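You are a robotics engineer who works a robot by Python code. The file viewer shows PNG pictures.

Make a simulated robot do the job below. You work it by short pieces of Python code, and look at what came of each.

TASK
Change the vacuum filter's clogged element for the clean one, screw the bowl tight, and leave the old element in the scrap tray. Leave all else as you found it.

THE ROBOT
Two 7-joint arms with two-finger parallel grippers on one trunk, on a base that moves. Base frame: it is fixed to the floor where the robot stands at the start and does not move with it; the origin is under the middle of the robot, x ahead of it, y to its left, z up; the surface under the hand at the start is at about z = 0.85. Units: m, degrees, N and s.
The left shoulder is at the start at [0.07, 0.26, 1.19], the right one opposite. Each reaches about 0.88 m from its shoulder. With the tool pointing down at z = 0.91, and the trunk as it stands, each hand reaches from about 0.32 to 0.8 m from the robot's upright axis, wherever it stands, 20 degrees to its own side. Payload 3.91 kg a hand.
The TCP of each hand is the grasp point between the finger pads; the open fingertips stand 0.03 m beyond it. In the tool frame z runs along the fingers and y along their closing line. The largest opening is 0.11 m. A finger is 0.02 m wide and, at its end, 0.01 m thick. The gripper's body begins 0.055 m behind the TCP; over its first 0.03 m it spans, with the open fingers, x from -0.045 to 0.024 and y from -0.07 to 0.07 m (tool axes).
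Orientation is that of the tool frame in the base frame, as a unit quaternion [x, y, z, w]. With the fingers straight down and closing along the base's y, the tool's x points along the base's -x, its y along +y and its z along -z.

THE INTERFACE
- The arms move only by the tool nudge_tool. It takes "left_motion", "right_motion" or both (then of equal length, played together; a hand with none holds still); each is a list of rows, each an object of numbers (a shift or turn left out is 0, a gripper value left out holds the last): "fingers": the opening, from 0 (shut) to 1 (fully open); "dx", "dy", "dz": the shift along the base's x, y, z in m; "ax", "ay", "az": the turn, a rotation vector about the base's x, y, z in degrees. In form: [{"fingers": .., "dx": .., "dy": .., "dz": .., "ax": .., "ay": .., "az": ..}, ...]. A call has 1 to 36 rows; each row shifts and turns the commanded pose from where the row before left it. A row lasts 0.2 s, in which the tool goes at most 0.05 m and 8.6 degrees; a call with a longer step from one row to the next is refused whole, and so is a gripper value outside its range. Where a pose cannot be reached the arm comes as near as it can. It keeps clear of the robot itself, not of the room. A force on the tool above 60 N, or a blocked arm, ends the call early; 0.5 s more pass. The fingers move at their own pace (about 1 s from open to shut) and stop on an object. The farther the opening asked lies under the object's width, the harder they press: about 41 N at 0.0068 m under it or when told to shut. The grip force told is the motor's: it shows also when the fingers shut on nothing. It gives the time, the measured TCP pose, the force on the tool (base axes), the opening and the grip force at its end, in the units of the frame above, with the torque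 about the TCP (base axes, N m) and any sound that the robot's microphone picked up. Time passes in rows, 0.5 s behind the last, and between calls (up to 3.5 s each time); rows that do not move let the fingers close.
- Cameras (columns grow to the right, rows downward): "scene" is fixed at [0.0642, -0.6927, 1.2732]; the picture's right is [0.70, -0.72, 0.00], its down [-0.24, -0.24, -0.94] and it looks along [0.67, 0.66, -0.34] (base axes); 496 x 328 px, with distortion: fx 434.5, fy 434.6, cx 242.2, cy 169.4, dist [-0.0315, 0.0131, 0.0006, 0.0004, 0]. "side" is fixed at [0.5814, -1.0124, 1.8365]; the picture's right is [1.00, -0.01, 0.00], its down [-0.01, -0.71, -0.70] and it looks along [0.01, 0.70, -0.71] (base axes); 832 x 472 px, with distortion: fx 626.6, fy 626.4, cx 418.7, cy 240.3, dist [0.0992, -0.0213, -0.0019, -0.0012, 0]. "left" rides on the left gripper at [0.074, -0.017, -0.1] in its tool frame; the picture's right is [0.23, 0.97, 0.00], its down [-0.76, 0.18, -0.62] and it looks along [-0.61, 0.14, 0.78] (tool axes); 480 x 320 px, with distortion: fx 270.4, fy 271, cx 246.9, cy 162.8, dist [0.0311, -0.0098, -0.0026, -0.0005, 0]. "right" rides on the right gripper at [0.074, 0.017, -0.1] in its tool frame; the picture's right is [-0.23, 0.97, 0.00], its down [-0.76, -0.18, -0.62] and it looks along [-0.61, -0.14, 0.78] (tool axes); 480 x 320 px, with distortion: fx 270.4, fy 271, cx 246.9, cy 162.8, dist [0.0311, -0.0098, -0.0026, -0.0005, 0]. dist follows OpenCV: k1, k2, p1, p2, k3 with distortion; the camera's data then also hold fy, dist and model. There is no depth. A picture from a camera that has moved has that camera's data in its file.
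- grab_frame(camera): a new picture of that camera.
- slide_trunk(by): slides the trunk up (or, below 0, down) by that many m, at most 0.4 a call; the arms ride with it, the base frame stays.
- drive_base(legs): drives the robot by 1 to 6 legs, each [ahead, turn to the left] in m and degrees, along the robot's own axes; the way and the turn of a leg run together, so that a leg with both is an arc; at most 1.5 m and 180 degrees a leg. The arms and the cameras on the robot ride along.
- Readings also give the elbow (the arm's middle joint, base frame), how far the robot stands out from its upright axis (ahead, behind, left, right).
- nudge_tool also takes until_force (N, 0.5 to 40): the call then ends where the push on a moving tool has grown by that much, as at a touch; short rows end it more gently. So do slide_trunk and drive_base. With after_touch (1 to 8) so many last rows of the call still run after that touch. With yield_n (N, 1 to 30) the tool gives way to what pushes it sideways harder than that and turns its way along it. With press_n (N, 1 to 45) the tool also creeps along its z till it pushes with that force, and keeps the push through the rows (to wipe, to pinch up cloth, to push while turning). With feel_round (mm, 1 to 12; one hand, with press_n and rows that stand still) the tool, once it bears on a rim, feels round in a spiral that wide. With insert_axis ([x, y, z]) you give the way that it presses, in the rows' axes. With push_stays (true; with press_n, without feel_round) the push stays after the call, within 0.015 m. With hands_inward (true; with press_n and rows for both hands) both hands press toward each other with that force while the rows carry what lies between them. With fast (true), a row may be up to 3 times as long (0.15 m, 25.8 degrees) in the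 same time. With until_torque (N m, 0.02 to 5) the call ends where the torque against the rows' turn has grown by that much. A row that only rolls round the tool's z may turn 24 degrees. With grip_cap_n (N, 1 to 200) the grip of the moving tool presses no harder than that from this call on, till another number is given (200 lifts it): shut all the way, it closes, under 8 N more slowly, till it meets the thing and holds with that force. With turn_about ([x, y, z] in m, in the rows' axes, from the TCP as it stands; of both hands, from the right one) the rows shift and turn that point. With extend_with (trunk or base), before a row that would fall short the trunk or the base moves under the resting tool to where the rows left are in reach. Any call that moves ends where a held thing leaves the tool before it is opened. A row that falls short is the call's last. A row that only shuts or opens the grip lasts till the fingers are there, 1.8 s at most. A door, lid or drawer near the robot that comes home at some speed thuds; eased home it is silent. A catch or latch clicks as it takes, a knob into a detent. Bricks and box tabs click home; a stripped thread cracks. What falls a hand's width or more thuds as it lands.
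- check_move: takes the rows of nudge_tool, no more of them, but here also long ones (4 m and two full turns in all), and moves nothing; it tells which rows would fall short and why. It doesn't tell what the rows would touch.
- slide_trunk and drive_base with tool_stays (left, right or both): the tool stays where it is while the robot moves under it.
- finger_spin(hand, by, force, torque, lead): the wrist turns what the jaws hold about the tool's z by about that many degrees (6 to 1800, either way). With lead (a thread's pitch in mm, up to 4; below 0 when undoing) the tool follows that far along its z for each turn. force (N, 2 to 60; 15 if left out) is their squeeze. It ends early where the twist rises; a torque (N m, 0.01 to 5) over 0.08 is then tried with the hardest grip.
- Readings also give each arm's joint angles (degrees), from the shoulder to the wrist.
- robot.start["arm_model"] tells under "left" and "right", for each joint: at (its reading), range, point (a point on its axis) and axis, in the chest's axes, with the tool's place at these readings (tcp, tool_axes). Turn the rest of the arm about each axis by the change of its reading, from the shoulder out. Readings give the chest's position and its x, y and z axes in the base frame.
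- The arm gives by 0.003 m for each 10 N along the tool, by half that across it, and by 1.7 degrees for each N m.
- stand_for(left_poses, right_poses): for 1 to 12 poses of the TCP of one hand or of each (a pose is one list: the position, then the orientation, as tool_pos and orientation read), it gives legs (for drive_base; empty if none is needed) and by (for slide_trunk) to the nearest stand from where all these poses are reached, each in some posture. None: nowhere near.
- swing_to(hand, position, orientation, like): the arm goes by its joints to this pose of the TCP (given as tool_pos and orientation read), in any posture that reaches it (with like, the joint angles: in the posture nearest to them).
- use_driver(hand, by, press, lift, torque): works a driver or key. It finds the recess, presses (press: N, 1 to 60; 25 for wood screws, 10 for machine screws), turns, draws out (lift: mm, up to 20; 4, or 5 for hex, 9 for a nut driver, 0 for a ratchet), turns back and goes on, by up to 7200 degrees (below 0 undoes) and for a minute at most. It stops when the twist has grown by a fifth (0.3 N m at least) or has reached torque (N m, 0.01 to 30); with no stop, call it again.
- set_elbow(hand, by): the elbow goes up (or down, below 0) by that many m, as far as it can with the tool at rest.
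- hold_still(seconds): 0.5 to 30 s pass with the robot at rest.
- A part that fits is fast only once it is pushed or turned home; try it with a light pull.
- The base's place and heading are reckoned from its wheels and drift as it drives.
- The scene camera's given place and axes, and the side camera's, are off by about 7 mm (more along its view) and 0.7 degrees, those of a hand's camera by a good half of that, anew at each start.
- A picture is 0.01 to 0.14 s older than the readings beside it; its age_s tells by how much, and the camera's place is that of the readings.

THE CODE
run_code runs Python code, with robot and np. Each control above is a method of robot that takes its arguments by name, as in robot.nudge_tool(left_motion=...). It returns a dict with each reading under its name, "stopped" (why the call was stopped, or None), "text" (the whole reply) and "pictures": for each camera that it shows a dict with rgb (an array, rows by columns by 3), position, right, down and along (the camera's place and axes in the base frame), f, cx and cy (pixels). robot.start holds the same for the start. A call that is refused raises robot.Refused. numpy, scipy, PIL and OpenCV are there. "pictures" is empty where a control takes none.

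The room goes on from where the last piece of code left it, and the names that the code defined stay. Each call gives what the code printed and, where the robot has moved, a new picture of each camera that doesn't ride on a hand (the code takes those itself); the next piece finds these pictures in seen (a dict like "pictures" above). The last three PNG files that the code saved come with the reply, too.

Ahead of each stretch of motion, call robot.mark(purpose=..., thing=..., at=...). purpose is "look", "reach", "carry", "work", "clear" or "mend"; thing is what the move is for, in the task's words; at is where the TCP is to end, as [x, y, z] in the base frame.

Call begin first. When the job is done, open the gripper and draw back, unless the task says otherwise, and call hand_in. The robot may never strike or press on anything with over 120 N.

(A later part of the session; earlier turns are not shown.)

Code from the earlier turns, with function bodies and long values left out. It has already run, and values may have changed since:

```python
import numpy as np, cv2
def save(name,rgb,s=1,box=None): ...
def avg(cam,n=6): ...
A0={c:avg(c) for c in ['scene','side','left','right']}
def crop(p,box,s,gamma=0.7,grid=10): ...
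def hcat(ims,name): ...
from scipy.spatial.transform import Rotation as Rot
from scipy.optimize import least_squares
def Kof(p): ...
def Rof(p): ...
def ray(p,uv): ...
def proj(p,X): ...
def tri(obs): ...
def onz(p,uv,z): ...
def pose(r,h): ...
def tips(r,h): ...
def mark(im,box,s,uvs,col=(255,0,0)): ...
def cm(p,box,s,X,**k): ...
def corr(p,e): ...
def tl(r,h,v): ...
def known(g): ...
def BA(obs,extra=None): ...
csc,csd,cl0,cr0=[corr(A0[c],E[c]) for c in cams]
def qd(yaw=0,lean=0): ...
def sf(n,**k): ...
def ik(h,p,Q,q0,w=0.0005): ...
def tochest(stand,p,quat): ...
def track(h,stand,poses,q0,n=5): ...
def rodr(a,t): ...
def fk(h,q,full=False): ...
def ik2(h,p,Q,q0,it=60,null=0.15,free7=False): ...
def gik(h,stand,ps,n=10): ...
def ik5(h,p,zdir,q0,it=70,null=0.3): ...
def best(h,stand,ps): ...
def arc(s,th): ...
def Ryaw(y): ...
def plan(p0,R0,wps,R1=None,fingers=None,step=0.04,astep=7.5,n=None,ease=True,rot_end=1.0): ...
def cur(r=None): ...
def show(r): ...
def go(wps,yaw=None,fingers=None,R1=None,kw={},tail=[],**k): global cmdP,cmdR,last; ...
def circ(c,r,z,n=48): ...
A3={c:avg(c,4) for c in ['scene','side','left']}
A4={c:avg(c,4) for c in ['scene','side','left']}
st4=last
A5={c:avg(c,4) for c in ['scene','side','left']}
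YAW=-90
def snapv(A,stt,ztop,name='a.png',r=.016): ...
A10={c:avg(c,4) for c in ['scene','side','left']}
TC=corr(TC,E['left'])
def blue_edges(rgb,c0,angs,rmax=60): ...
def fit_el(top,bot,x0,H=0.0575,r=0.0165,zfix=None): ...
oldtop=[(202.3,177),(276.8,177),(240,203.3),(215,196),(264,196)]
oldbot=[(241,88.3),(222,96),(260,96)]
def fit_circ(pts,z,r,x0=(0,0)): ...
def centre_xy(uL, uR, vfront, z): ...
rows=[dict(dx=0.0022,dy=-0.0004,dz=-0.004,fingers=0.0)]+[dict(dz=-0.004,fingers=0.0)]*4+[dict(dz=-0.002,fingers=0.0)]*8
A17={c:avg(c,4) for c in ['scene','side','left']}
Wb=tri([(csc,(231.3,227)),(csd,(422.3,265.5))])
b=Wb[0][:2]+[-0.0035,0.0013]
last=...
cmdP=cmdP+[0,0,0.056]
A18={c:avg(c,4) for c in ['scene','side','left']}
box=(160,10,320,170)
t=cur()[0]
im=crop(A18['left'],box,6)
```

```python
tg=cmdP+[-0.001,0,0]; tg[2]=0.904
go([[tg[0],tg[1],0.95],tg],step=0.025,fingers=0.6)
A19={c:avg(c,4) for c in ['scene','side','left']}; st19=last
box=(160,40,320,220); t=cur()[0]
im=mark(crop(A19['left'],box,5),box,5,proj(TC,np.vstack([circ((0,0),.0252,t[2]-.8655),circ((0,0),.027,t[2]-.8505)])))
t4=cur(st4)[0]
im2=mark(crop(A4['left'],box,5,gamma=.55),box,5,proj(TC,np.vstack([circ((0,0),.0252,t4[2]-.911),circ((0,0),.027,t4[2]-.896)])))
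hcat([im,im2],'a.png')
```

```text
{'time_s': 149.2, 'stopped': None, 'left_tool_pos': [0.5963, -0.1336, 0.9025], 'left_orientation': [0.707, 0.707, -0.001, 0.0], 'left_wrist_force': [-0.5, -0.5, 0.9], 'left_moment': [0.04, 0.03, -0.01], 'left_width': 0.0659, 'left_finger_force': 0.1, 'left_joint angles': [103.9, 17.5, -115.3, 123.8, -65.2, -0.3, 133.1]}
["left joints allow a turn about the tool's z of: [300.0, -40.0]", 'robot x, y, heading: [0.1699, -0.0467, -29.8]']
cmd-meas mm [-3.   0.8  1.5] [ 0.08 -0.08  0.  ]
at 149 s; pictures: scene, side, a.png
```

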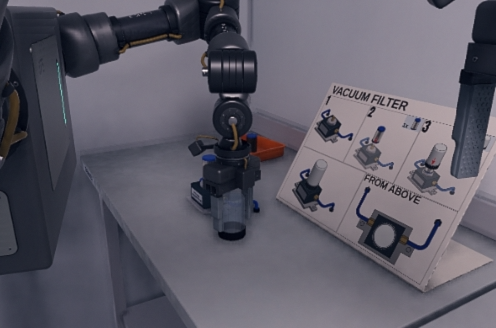

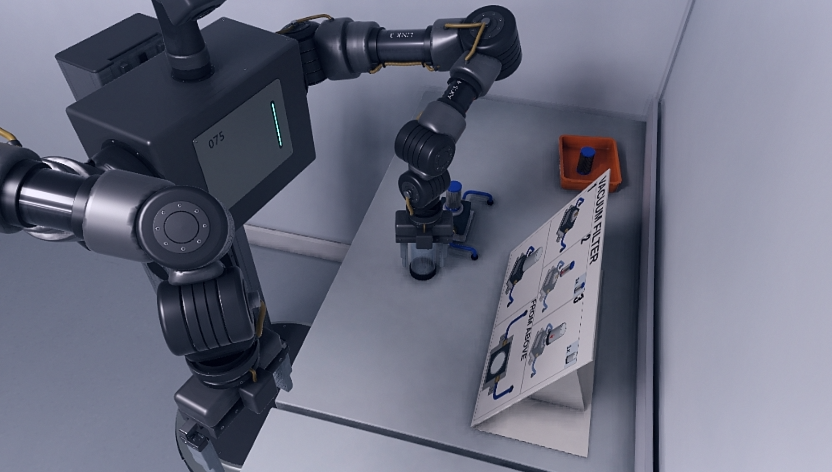

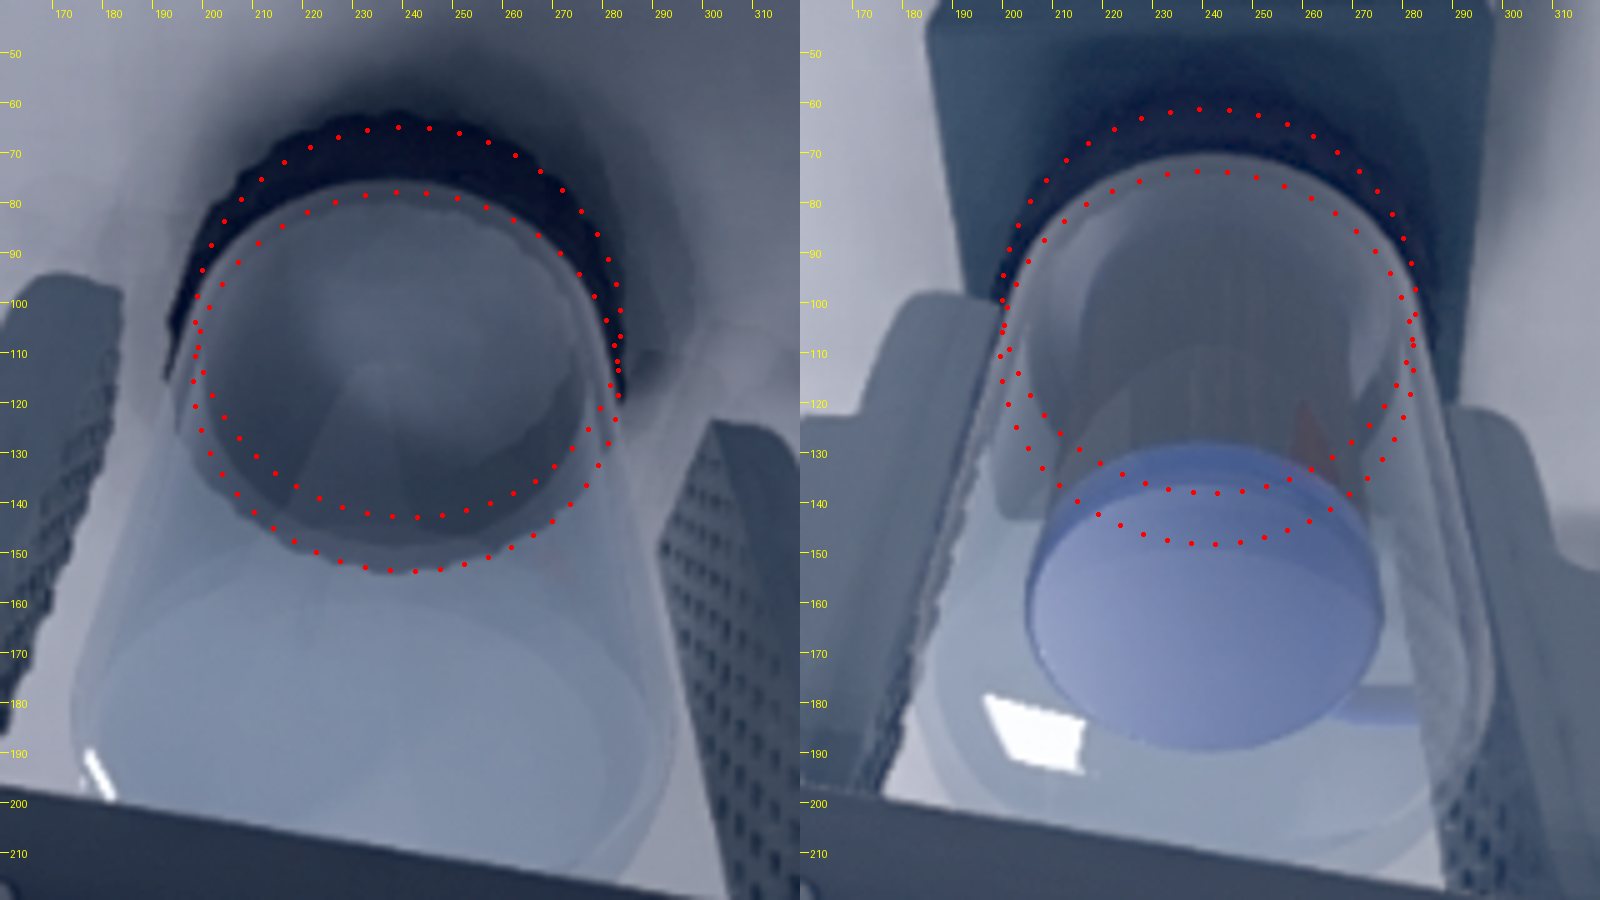

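```python
last=robot.nudge_tool(left_motion=[dict(dx=-0.002,dy=-0.0006,fingers=0.0),dict(fingers=0.0),dict(fingers=0.0)],grip_cap_n=200); show(last)
cmdP=cmdP+[-0.002,-0.0006,0]; st20=last; A20={'left':avg('left',4)}
assert 0.047<last['left_width']<0.053 and last['left_finger_force']>30
robot.mark(purpose="carry",thing="the bowl",at=[0.661,0.0077,0.953])
go([[cmdP[0],cmdP[1],0.95],[0.606,-0.108,1.012],[0.642,-0.033,1.043],[0.6605,0.0075,1.033],[0.6605,0.0075,1.02],[0.6605,0.0075,0.968]],yaw=-62,fingers=0.0,step=0.022,rot_end=0.7)
A21={c:avg(c,4) for c in ['scene','side','left']}; st21=last
box=(160,40,320,220)
hcat([crop(A21['left'],box,5,gamma=.55),crop(A20['left'],box,5,gamma=.55)],'a.png')
hcat([crop(A21['scene'],(185,125,240,200),12),crop(A21['side'],(425,160,485,235),12)],'b.png')
```

```text
{'time_s': 150.5, 'stopped': None, 'left_tool_pos': [0.5936, -0.1342, 0.9035], 'left_orientation': [0.707, 0.707, -0.001, 0.0], 'left_wrist_force': [-0.7, -0.5, 0.9], 'left_moment': [0.05, 0.0, -0.01], 'left_width': 0.0508, 'left_finger_force': 40.9, 'left_joint angles': [103.9, 17.2, -115.2, 124.1, -65.3, -0.2, 133.6]}
["left joints allow a turn about the tool's z of: [300.0, -40.0]", 'robot x, y, heading: [0.1699, -0.0467, -29.8]']
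{'time_s': 154.2, 'stopped': None, 'left_tool_pos': [0.6622, 0.0082, 0.9666], 'left_orientation': [0.516, 0.857, 0.0, -0.002], 'left_wrist_force': [0.5, -0.6, 0.1], 'left_moment': [0.01, -0.02, -0.02], 'left_width': 0.0508, 'left_finger_force': 40.8, 'left_joint angles': [117.7, 43.8, -120.5, 133.9, -69.0, 7.2, 143.8]}
["left joints allow a turn about the tool's z of: [310.0, -20.0]", 'robot x, y, heading: [0.1699, -0.0467, -29.8]']
cmd-meas mm [-1.7 -0.7  1.4] [-0.12 -0.2   0.1 ]
at 154 s; pictures: scene, side, a.png, b.png
```

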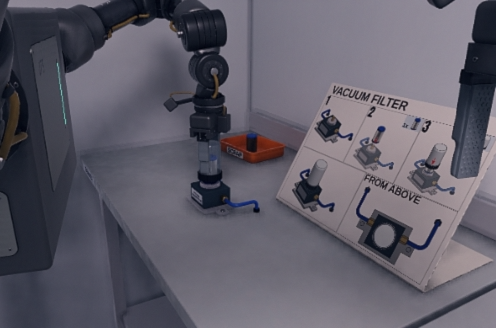

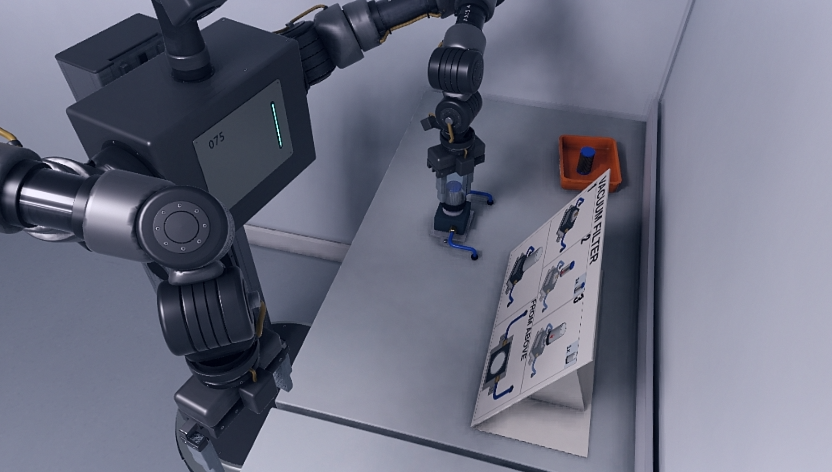

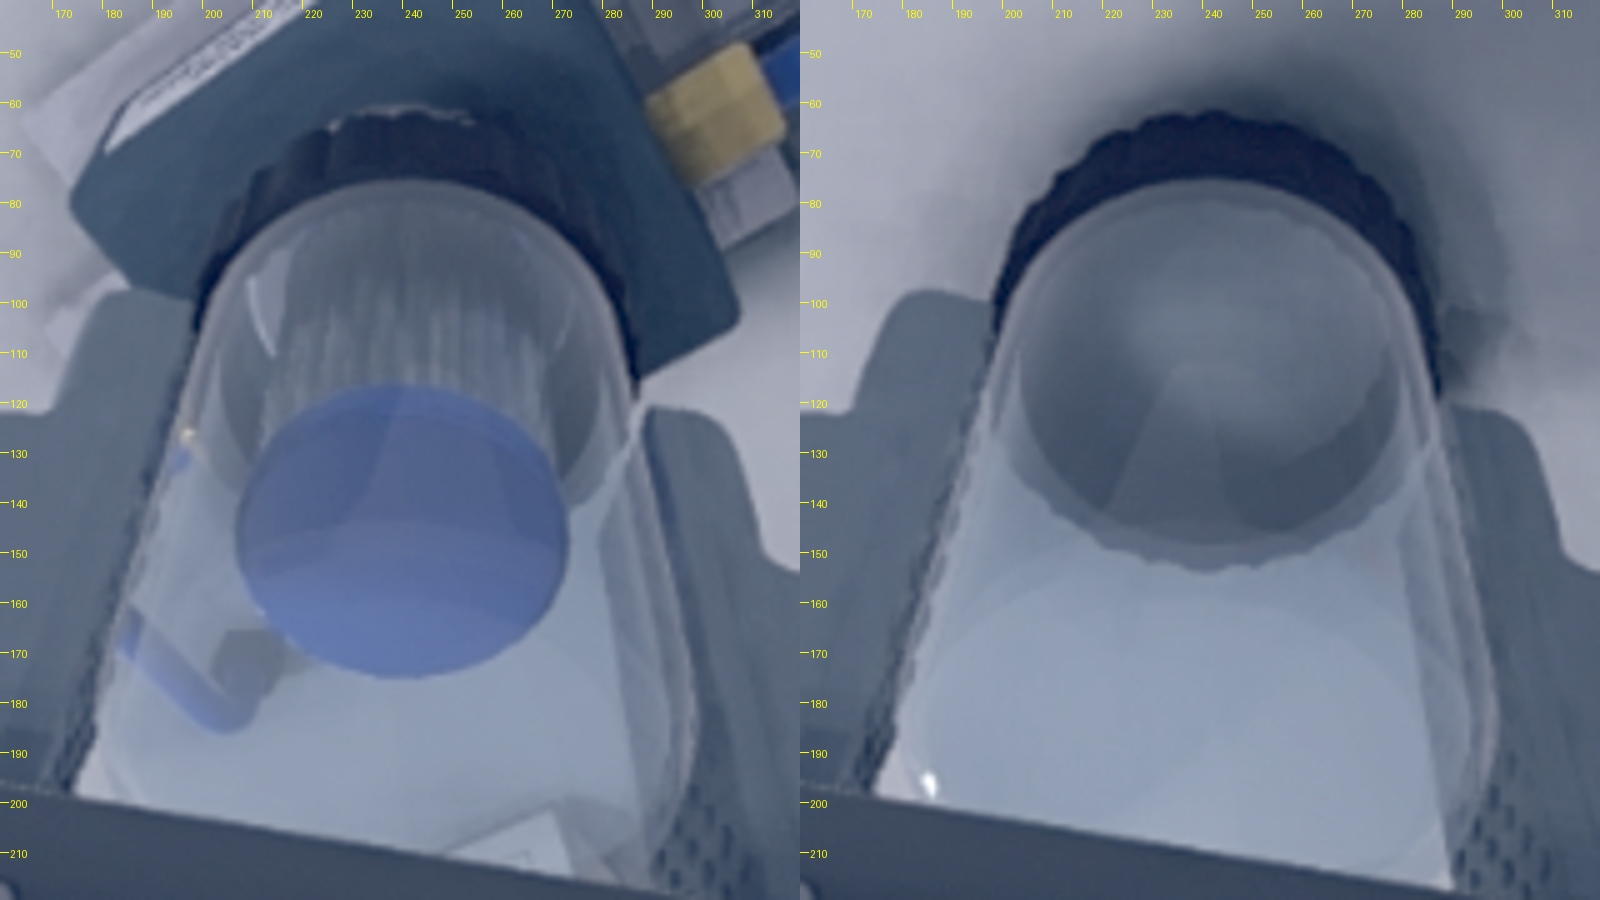

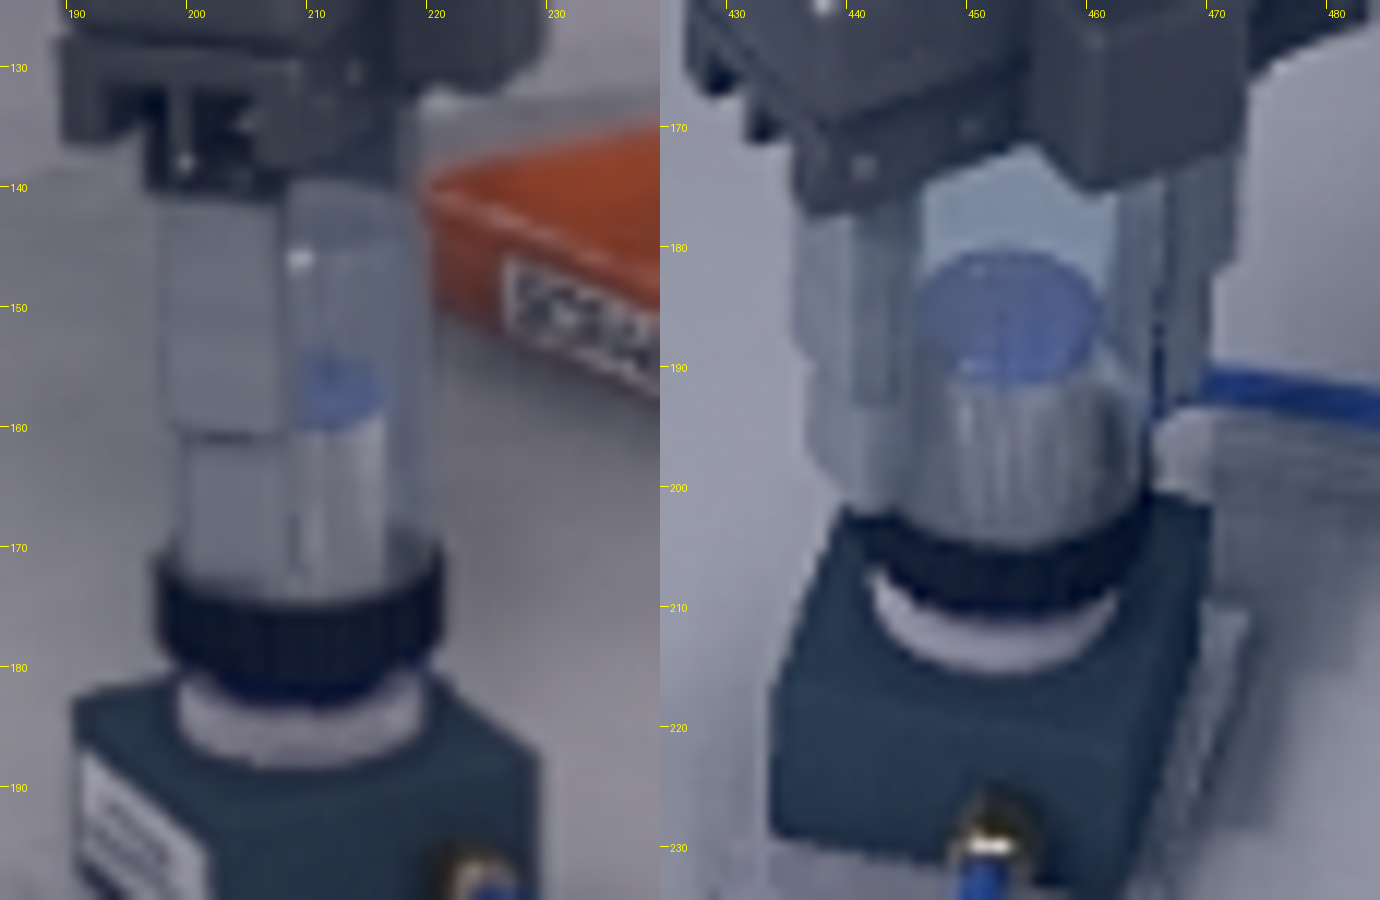

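```python
rows=[dict(dx=-0.0005,dz=-0.004,fingers=0.0)]+[dict(dz=-0.002,fingers=0.0)]*9
last=robot.nudge_tool(left_motion=rows,until_force=5); show(last); cmdP,cmdR=cur()
A22={c:avg(c,4) for c in ['scene','side','left']}; st22=last
box=(185,150,235,200)
hcat([crop(A22['scene'],box,10),crop(A5['scene'],box,10),crop(A0['scene'],box,10)],'b.png')
```

```text
{'time_s': 156.2, 'stopped': "stopped in row 7 (left hand): the force on the tool changed by as much as was asked; the commanded pose now lies on the row's line, as far along as the tool got", 'left_tool_pos': [0.6621, 0.0068, 0.9547], 'left_orientation': [0.516, 0.857, 0.0, -0.003], 'left_wrist_force': [-0.1, 0.5, 0.3], 'left_moment': [0.04, 0.02, 0.0], 'left_width': 0.051, 'left_finger_force': 40.3, 'left_joint angles': [116.8, 43.3, -122.0, 133.7, -67.6, 5.4, 143.7]}
["left joints allow a turn about the tool's z of: [310.0, -20.0]", 'robot x, y, heading: [0.1699, -0.0467, -29.8]', "stopped in row 7 (left hand): the force on the tool changed by as much as was asked; the commanded pose now lies on the row's line, as far along as the tool got"]
at 156 s; pictures: scene, side, b.png
```

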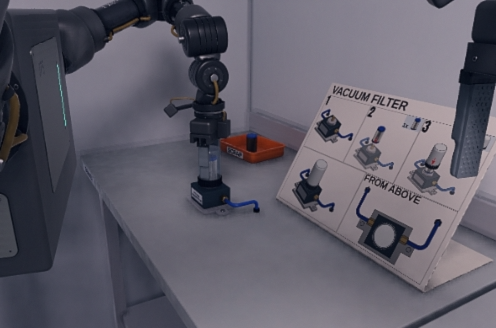

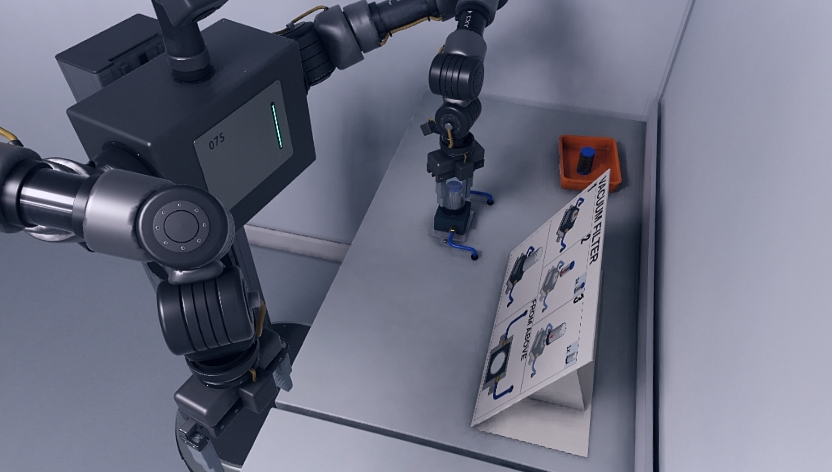

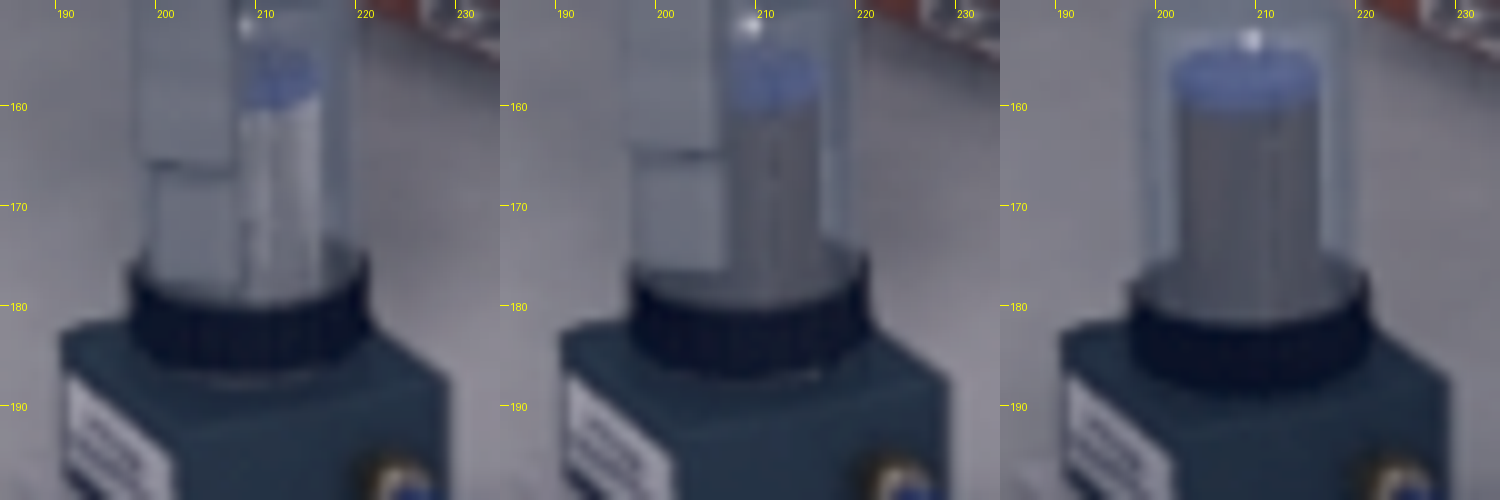

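```python
robot.mark(purpose="work",thing="the bowl (screw on)",at=[0.6615,0.0073,0.950])
rows=[dict(az=-a,fingers=0.0) for a in [6,10,14]+[16]*15+[10]]
print(sum(r['az'] for r in rows),robot.check_move(left_motion=rows)['text'])
last=robot.nudge_tool(left_motion=rows,press_n=5,until_torque=0.4); show(last); cmdP,cmdR=cur()
A23={c:avg(c,4) for c in ['scene','side','left']}; st23=last
box=(185,150,235,200)
hcat([crop(A23['scene'],box,10),crop(A22['scene'],box,10),crop(A0['scene'],box,10)],'b.png')
save('a.png',A23['left']['rgb'],2)
```

```text
-280 every row is in reach
{'time_s': 160.4, 'stopped': None, 'left_tool_pos': [0.6618, 0.0078, 0.9534], 'left_orientation': [-0.159, 0.987, -0.001, -0.001], 'left_wrist_force': [-2.4, 2.6, 1.9], 'left_moment': [0.04, 0.04, 0.07], 'left_width': 0.051, 'left_finger_force': 40.6, 'left_joint angles': [108.7, 46.4, -109.7, 133.7, -76.7, 5.3, -136.3]}
["left joints allow a turn about the tool's z of: [30.0, -300.0]", 'robot x, y, heading: [0.1699, -0.0467, -29.8]']
at 160 s; pictures: scene, side, b.png, a.png
```

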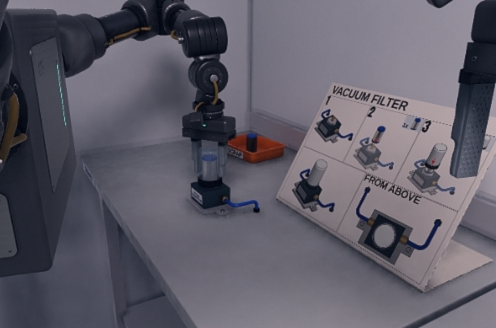

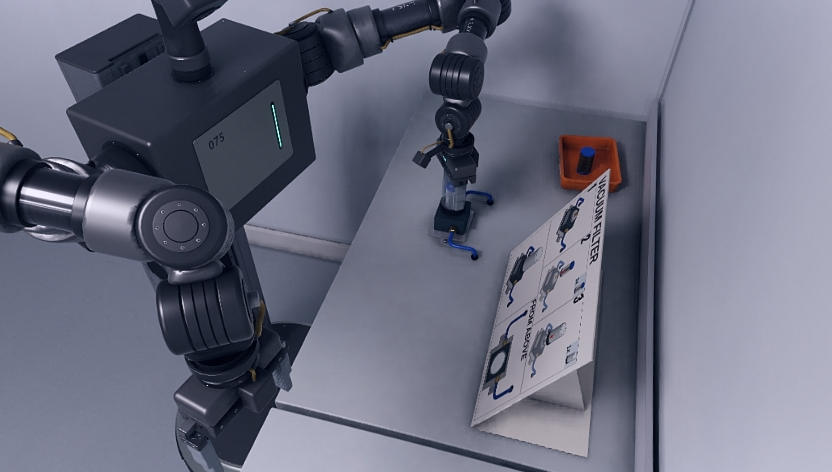

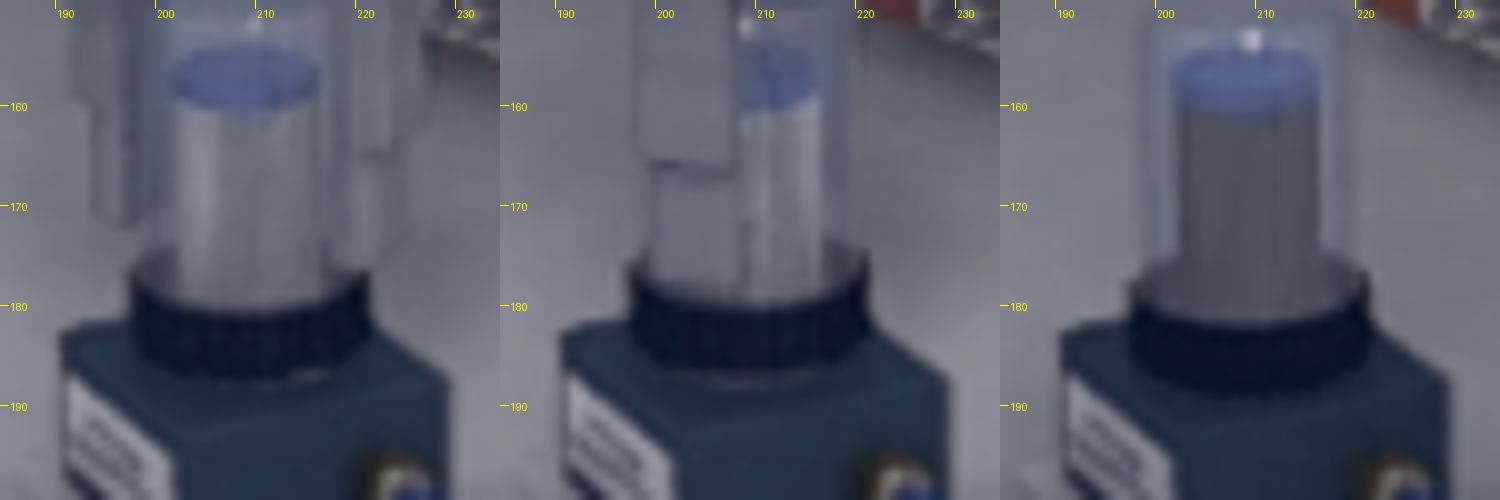

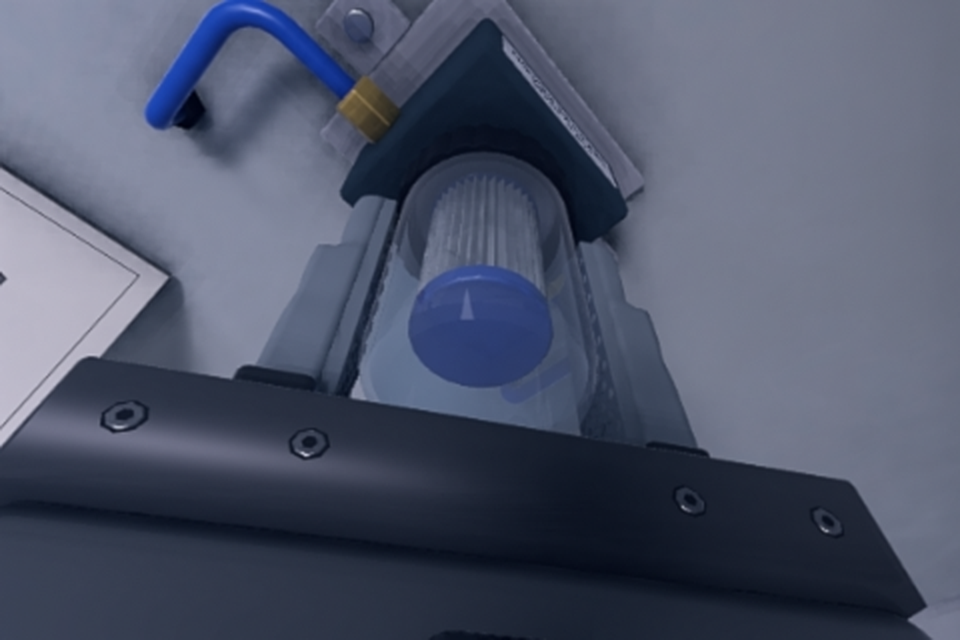

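```python
def regrip(deg):
    global last
    n=int(np.ceil(deg/22)); w=np.ones(n+1); w[0]=w[-1]=.5; w=w/w.sum()*deg
    rows=[dict(fingers=0.6)]+[dict(az=float(a),fingers=0.6) for a in w]+[dict(fingers=0.0)]
    last=robot.nudge_tool(left_motion=rows); show(last)
def stroke(angs,tq=0.3):
    global last
    last=robot.nudge_tool(left_motion=[dict(az=-float(a),fingers=0.0) for a in angs],press_n=4,until_torque=tq); show(last)
for k in range(2):
    regrip(280)
    if last['stopped'] or not 0.047<last['left_width']<0.054: break
    stroke([6,10,14]+[16]*15+[10])
    if last['stopped']: break
A24={c:avg(c,4) for c in ['scene','side','left']}; st24=last
box=(185,150,235,200)
hcat([crop(A24['scene'],box,10),crop(A23['scene'],box,10),crop(A0['scene'],box,10)],'b.png')
```

```text
{'time_s': 165.7, 'stopped': None, 'left_tool_pos': [0.6619, 0.0075, 0.9524], 'left_orientation': [0.513, 0.858, 0.001, 0.001], 'left_wrist_force': [-0.5, 0.2, -0.5], 'left_moment': [0.01, 0.01, -0.01], 'left_width': 0.0505, 'left_finger_force': 41.2, 'left_joint angles': [114.5, 44.1, -118.8, 133.7, -70.1, 4.9, 144.1]}
["left joints allow a turn about the tool's z of: [310.0, -20.0]", 'robot x, y, heading: [0.1699, -0.0467, -29.8]']
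{'time_s': 170.0, 'stopped': None, 'left_tool_pos': [0.6631, 0.0085, 0.9505], 'left_orientation': [-0.16, 0.987, 0.001, 0.0], 'left_wrist_force': [1.8, 8.1, 2.4], 'left_moment': [-1.68, 0.09, -0.01], 'left_width': 0.0507, 'left_finger_force': 40.9, 'left_joint angles': [106.6, 46.4, -107.0, 133.6, -79.0, 5.0, -135.9]}
["left joints allow a turn about the tool's z of: [30.0, -300.0]", 'robot x, y, heading: [0.1699, -0.0467, -29.8]']
{'time_s': 176.2, 'stopped': None, 'left_tool_pos': [0.6615, 0.0081, 0.9483], 'left_orientation': [0.515, 0.857, -0.002, 0.0], 'left_wrist_force': [-1.3, -0.8, 0.0], 'left_moment': [0.0, 0.0, -0.03], 'left_width': 0.0496, 'left_finger_force': 41.0, 'left_joint angles': [112.2, 45.0, -116.1, 133.7, -71.9, 4.5, 143.7]}
["left joints allow a turn about the tool's z of: [310.0, -20.0]", 'robot x, y, heading: [0.1699, -0.0467, -29.8]']
{'time_s': 180.4, 'stopped': None, 'left_tool_pos': [0.662, 0.0084, 0.9484], 'left_orientation': [-0.158, 0.987, 0.0, 0.002], 'left_wrist_force': [2.1, 7.2, 5.4], 'left_moment': [-0.68, 0.32, 0.0], 'left_width': 0.0496, 'left_finger_force': 40.8, 'left_joint angles': [104.4, 46.8, -104.6, 133.7, -80.4, 4.1, -136.0]}
["left joints allow a turn about the tool's z of: [30.0, -300.0]", 'robot x, y, heading: [0.1699, -0.0467, -29.8]']
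at 180 s; pictures: scene, side, b.png
```

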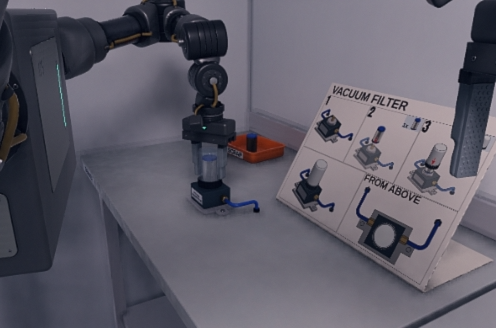

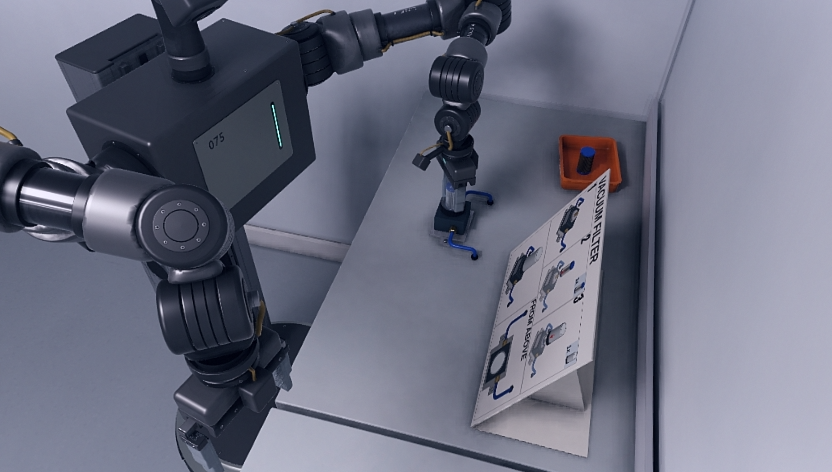

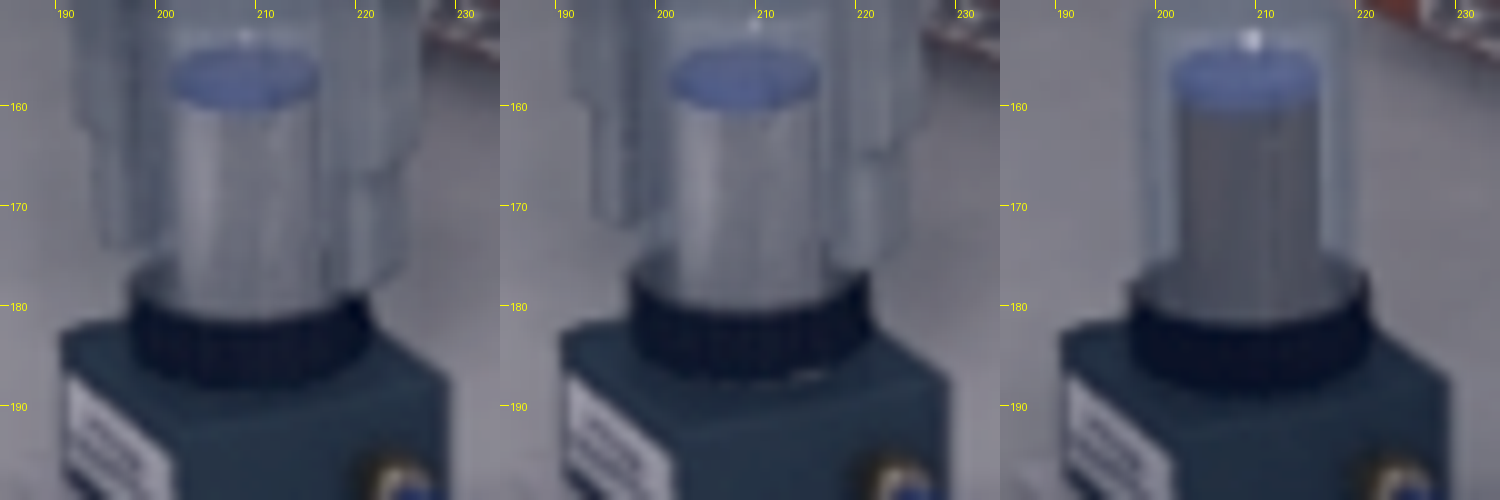

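```python
def edge(A,cam,cols,r0,r1):
    g=A[cam]['rgb'].astype(float).mean(2)[r0:r1,cols[0]:cols[1]].mean(1)
    hi=g[:2].mean(); lo=g[-2:].mean(); return r0-0.5+np.clip((g-lo)/(hi-lo),0,1).sum()
for n,A in [('start',A0),('A3',A3),('-960',A5),('contact',A22),('280',A23),('840',A24)]:
    print(n,round(edge(A,'scene',(209,213),177,185),2),round(edge(A,'side',(450,455),206,214),2))
```

```text
start 181.91 210.81
A3 181.91 210.81
-960 180.26 209.4
contact 180.05 209.03
280 180.48 209.4
840 181.42 210.33
at 180 s; pictures: none, as the robot has not moved
```

```python
deg=290; n=14; w=np.ones(n+1); w[0]=w[-1]=.5; w=w/w.sum()*deg
rows=[dict(fingers=0.6),dict(dx=-0.0005,dy=0.0007,dz=0.004,az=5.0,fingers=0.6)]+[dict(az=float(a*(deg-5)/deg),fingers=0.6) for a in w]+[dict(fingers=0.0)]
last=robot.nudge_tool(left_motion=rows); show(last)
if not last['stopped']:
    angs=[6,10,14]+[16]*7+[14,12,10,8,6,5]+[4]*20
    print(sum(angs),len(angs))
    last=robot.nudge_tool(left_motion=[dict(az=-float(a),dz=-a/360*0.0015,fingers=0.0) for a in angs],until_torque=0.3); show(last)
A25={c:avg(c,4) for c in ['scene','side','left']}; st25=last
print(edge(A25,'scene',(209,213),177,185),edge(A25,'side',(450,455),206,214))
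box=(185,150,235,200)
hcat([crop(A25['scene'],box,10),crop(A0['scene'],box,10)],'b.png')
```

```text
{'time_s': 186.3, 'stopped': None, 'left_tool_pos': [0.6613, 0.0081, 0.9502], 'left_orientation': [0.437, 0.9, 0.001, 0.0], 'left_wrist_force': [0.5, 1.3, 3.1], 'left_moment': [-0.01, 0.01, -0.02], 'left_width': 0.0505, 'left_finger_force': 40.9, 'left_joint angles': [113.6, 44.4, -117.8, 133.7, -70.9, 4.7, 154.0]}
["left joints allow a turn about the tool's z of: [320.0, -10.0]", 'robot x, y, heading: [0.1699, -0.0467, -29.8]']
277 36
{'time_s': 192.4, 'stopped': 'stopped in row 26 (left hand): the torque grew by the amount asked; the commanded pose is now the measured one', 'left_tool_pos': [0.6625, 0.008, 0.9492], 'left_orientation': [-0.609, 0.793, -0.001, 0.0], 'left_wrist_force': [0.5, 1.1, 0.1], 'left_moment': [0.01, -0.01, -0.3], 'left_width': 0.0505, 'left_finger_force': 40.7, 'left_joint angles': [112.8, 44.9, -116.9, 133.9, -71.5, 4.4, -79.3]}
["left joints allow a turn about the tool's z of: [90.0, -250.0]", 'robot x, y, heading: [0.17, -0.0467, -29.8]', 'stopped in row 26 (left hand): the torque grew by the amount asked; the commanded pose is now the measured one']
181.8202099737533 210.39359449444152
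at 192 s; pictures: scene, side, b.png
```

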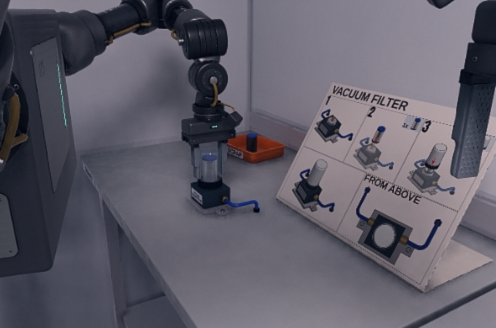

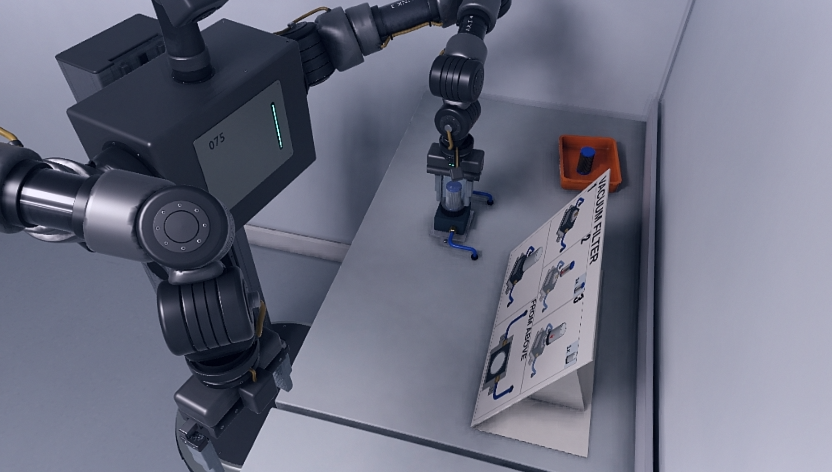

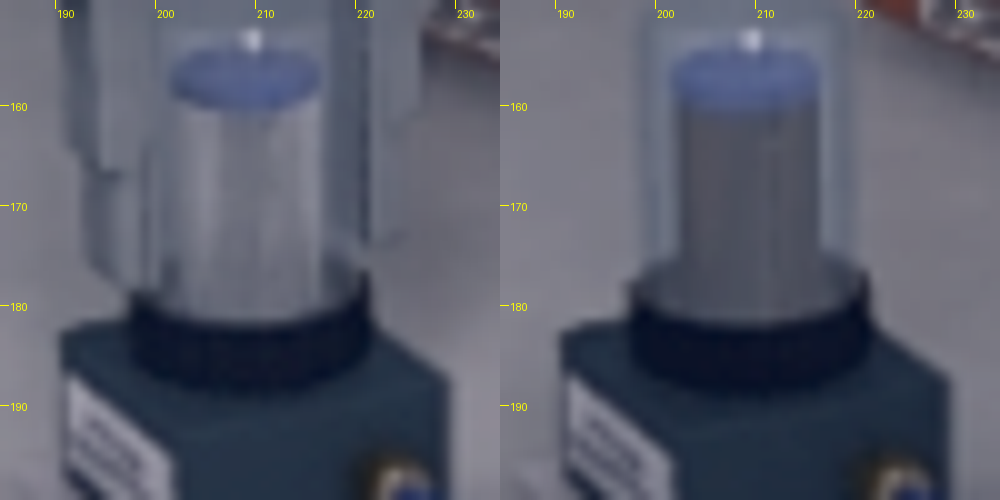

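```python
def yawof(r):
    R=Rot.from_quat(r['left_orientation'])*Ryaw(0).inv(); return R.as_euler('zyx',degrees=True)[0]
y0=yawof(last); print(y0)
robot.mark(purpose="work",thing="the bowl (screw tight)",at=[0.6625,0.008,0.949])
last=robot.nudge_tool(left_motion=[dict(az=-0.8,fingers=0.0)]*12,until_torque=1.0); show(last); print(yawof(last)-y0)
```

```text
75.04628839485609
{'time_s': 195.3, 'stopped': None, 'left_tool_pos': [0.6626, 0.008, 0.9492], 'left_orientation': [-0.552, 0.834, 0.0, -0.001], 'left_wrist_force': [-0.7, 0.0, 0.5], 'left_moment': [-0.03, -0.01, 0.46], 'left_width': 0.0505, 'left_finger_force': 40.6, 'left_joint angles': [112.4, 45.0, -116.5, 133.8, -71.8, 4.5, -87.5]}
["left joints allow a turn about the tool's z of: [80.0, -260.0]", 'robot x, y, heading: [0.1699, -0.0467, -29.8]']
-8.047435511275083
at 195 s; pictures: scene, side
```

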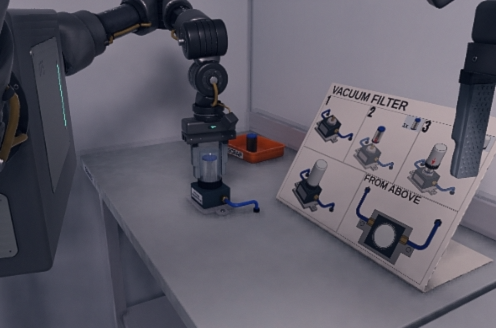

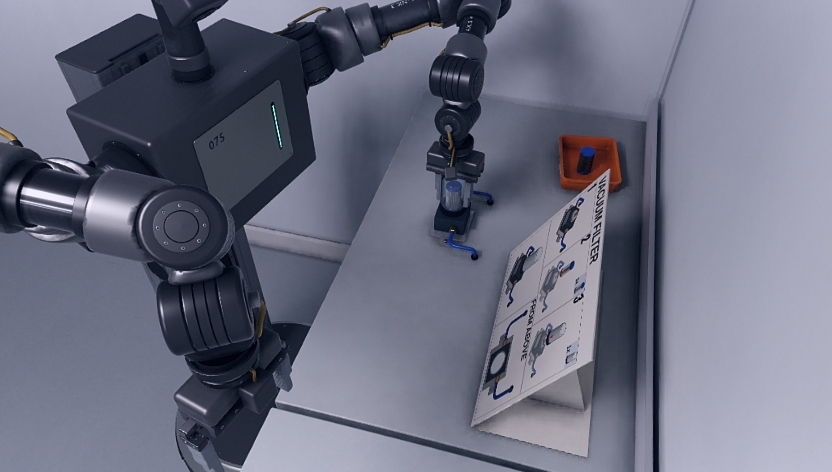

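```python
last=robot.nudge_tool(left_motion=[dict(az=-1.2,fingers=0.0)]*18,until_torque=0.6); show(last); print(yawof(last)-y0)
A26={c:avg(c,6) for c in ['scene','side','left']}; st26=last
print(edge(A26,'scene',(209,213),177,185),edge(A26,'side',(450,455),206,214))
box=(160,40,320,220)
hcat([crop(A26['left'],box,5,gamma=.5),crop(A25['left'],box,5,gamma=.5)],'a.png')
```

```text
{'time_s': 196.2, 'stopped': 'stopped in row 3 (left hand): the torque grew by the amount asked; the commanded pose is now the measured one', 'left_tool_pos': [0.6625, 0.008, 0.9492], 'left_orientation': [-0.552, 0.834, 0.0, 0.0], 'left_wrist_force': [-1.3, 1.2, -0.2], 'left_moment': [0.05, 0.02, 0.1], 'left_width': 0.0505, 'left_finger_force': 40.6, 'left_joint angles': [112.3, 45.0, -116.3, 133.8, -72.0, 4.4, -87.4]}
["left joints allow a turn about the tool's z of: [80.0, -260.0]", 'robot x, y, heading: [0.1699, -0.0467, -29.8]', 'stopped in row 3 (left hand): the torque grew by the amount asked; the commanded pose is now the measured one']
-8.04748823816098
181.80304996755353 210.4224641529474
at 196 s; pictures: scene, side, a.png
```

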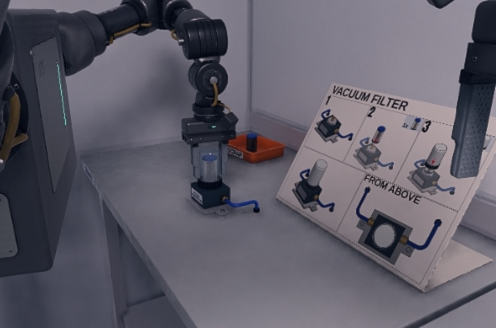

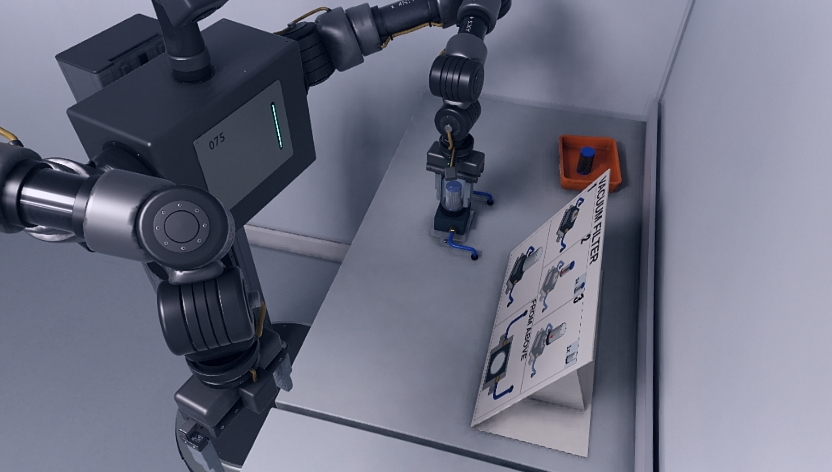

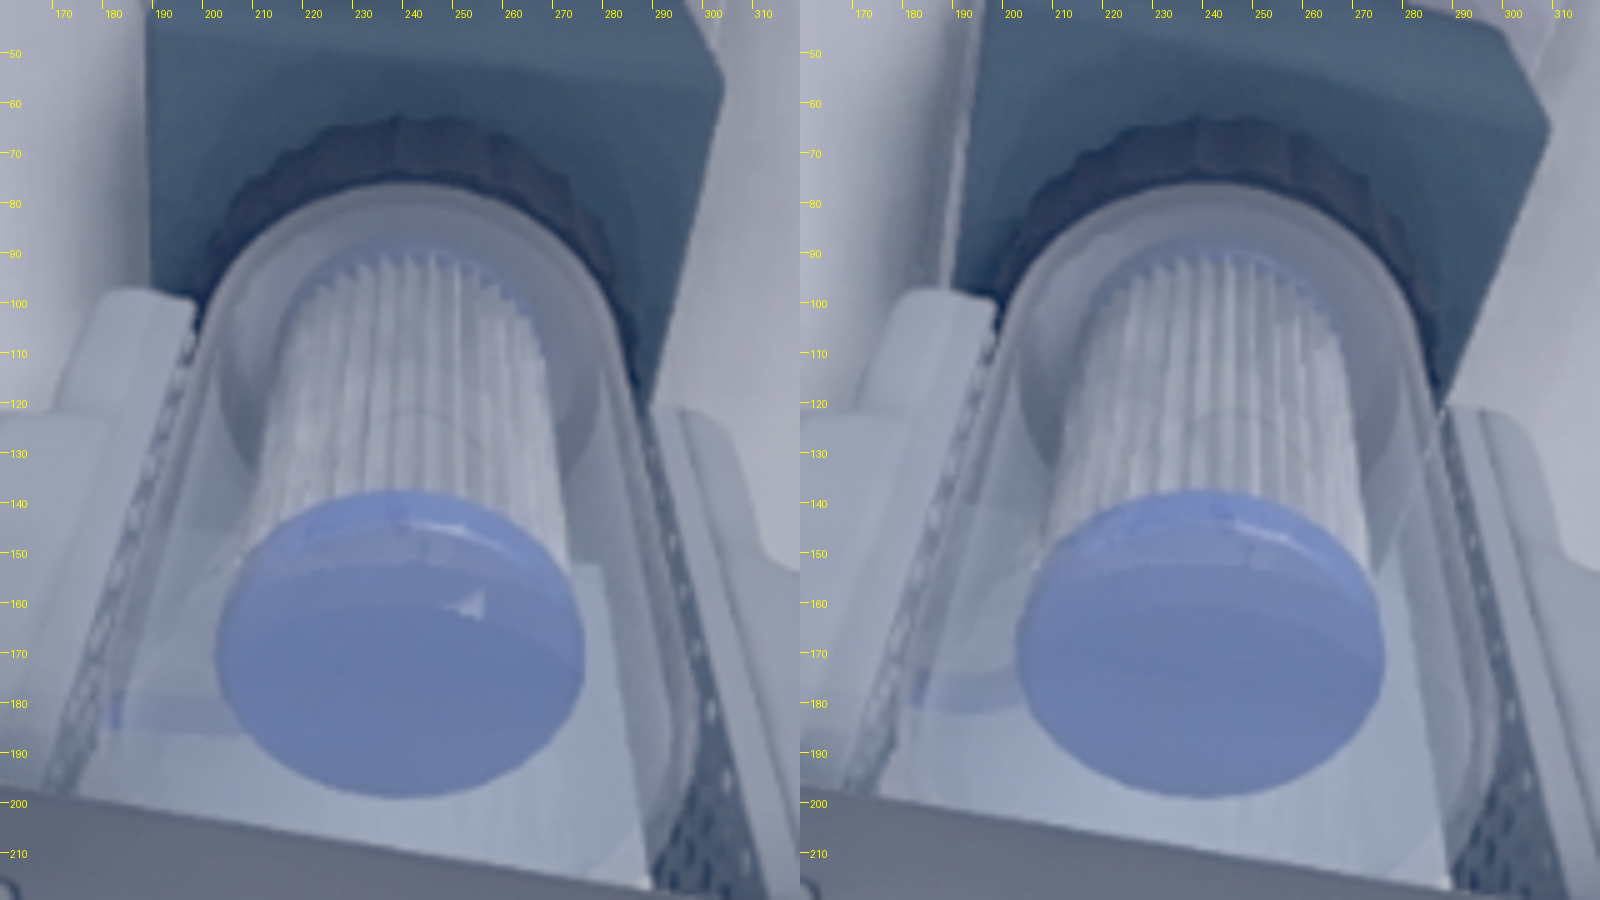

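```python
last=robot.nudge_tool(left_motion=[dict(az=-0.45,fingers=0.0)]*4+[dict(fingers=0.0)]*2); show(last); print(yawof(last)-y0)
```

```text
{'time_s': 197.4, 'stopped': None, 'left_tool_pos': [0.6626, 0.008, 0.9492], 'left_orientation': [-0.551, 0.834, 0.0, 0.0], 'left_wrist_force': [-1.2, -0.2, -0.5], 'left_moment': [-0.02, 0.01, 0.88], 'left_width': 0.0505, 'left_finger_force': 40.8, 'left_joint angles': [112.3, 45.1, -116.2, 133.8, -72.0, 4.4, -87.5]}
["left joints allow a turn about the tool's z of: [80.0, -260.0]", 'robot x, y, heading: [0.1699, -0.0467, -29.8]']
-8.143085490615647
at 197 s; pictures: scene, side
```

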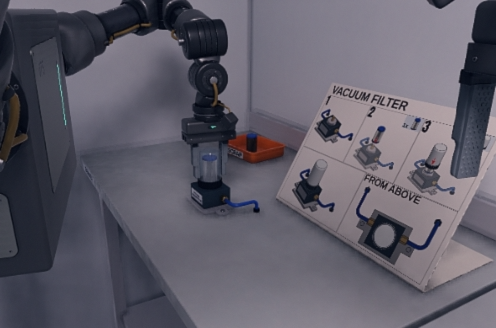

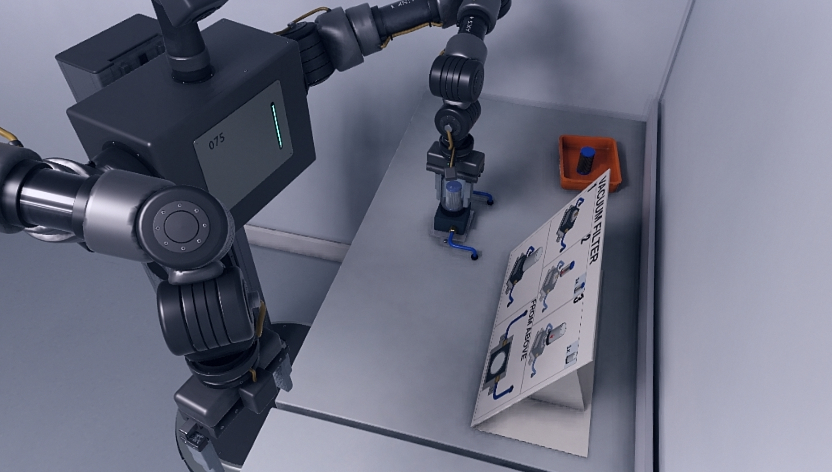

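```python
cmdP,cmdR=cur()
robot.mark(purpose="clear",thing="the bowl",at=[0.645,-0.04,1.13])
rows=[dict(fingers=0.75)]+plan(cmdP,cmdR,[[cmdP[0],cmdP[1],1.03],[0.645,-0.04,1.13]],None,1.0,step=0.035)
print(robot.check_move(left_motion=rows)['text'])
last=robot.nudge_tool(left_motion=rows); show(last)
A27={c:avg(c,8) for c in ['scene','side','left']}; st27=last
print(edge(A27,'scene',(209,213),177,185),edge(A27,'side',(450,455),206,214),'start',edge(A0,'scene',(209,213),177,185),edge(A0,'side',(450,455),206,214))
box=(185,140,235,205); box2=(428,165,478,230)
hcat([crop(A27['scene'],box,8),crop(A0['scene'],box,8),crop(A27['side'],box2,8),crop(A0['side'],box2,8)],'a.png')
box=(470,120,640,472)
hcat([crop(A27['side'],box,2,grid=0),crop(A0['side'],box,2,grid=0),crop(A27['scene'],(205,115,300,175),7)],'b.png')
save('c.png',A27['left']['rgb'],2)
```

```text
every row is in reach
{'time_s': 200.0, 'stopped': None, 'left_tool_pos': [0.6455, -0.0386, 1.1311], 'left_orientation': [-0.539, 0.842, 0.0, 0.0], 'left_wrist_force': [0.6, 0.0, 0.1], 'left_moment': [0.02, -0.03, 0.0], 'left_width': 0.1095, 'left_finger_force': 0.0, 'left_joint angles': [139.0, 35.8, -113.4, 126.9, -72.0, 35.2, -86.5]}
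["left joints allow a turn about the tool's z of: [80.0, -250.0]", 'robot x, y, heading: [0.1699, -0.0467, -29.8]']
181.7985842985843 210.408747300216 start 181.90887629839472 210.81031922791388
at 200 s; pictures: scene, side, a.png, b.png, c.png
```

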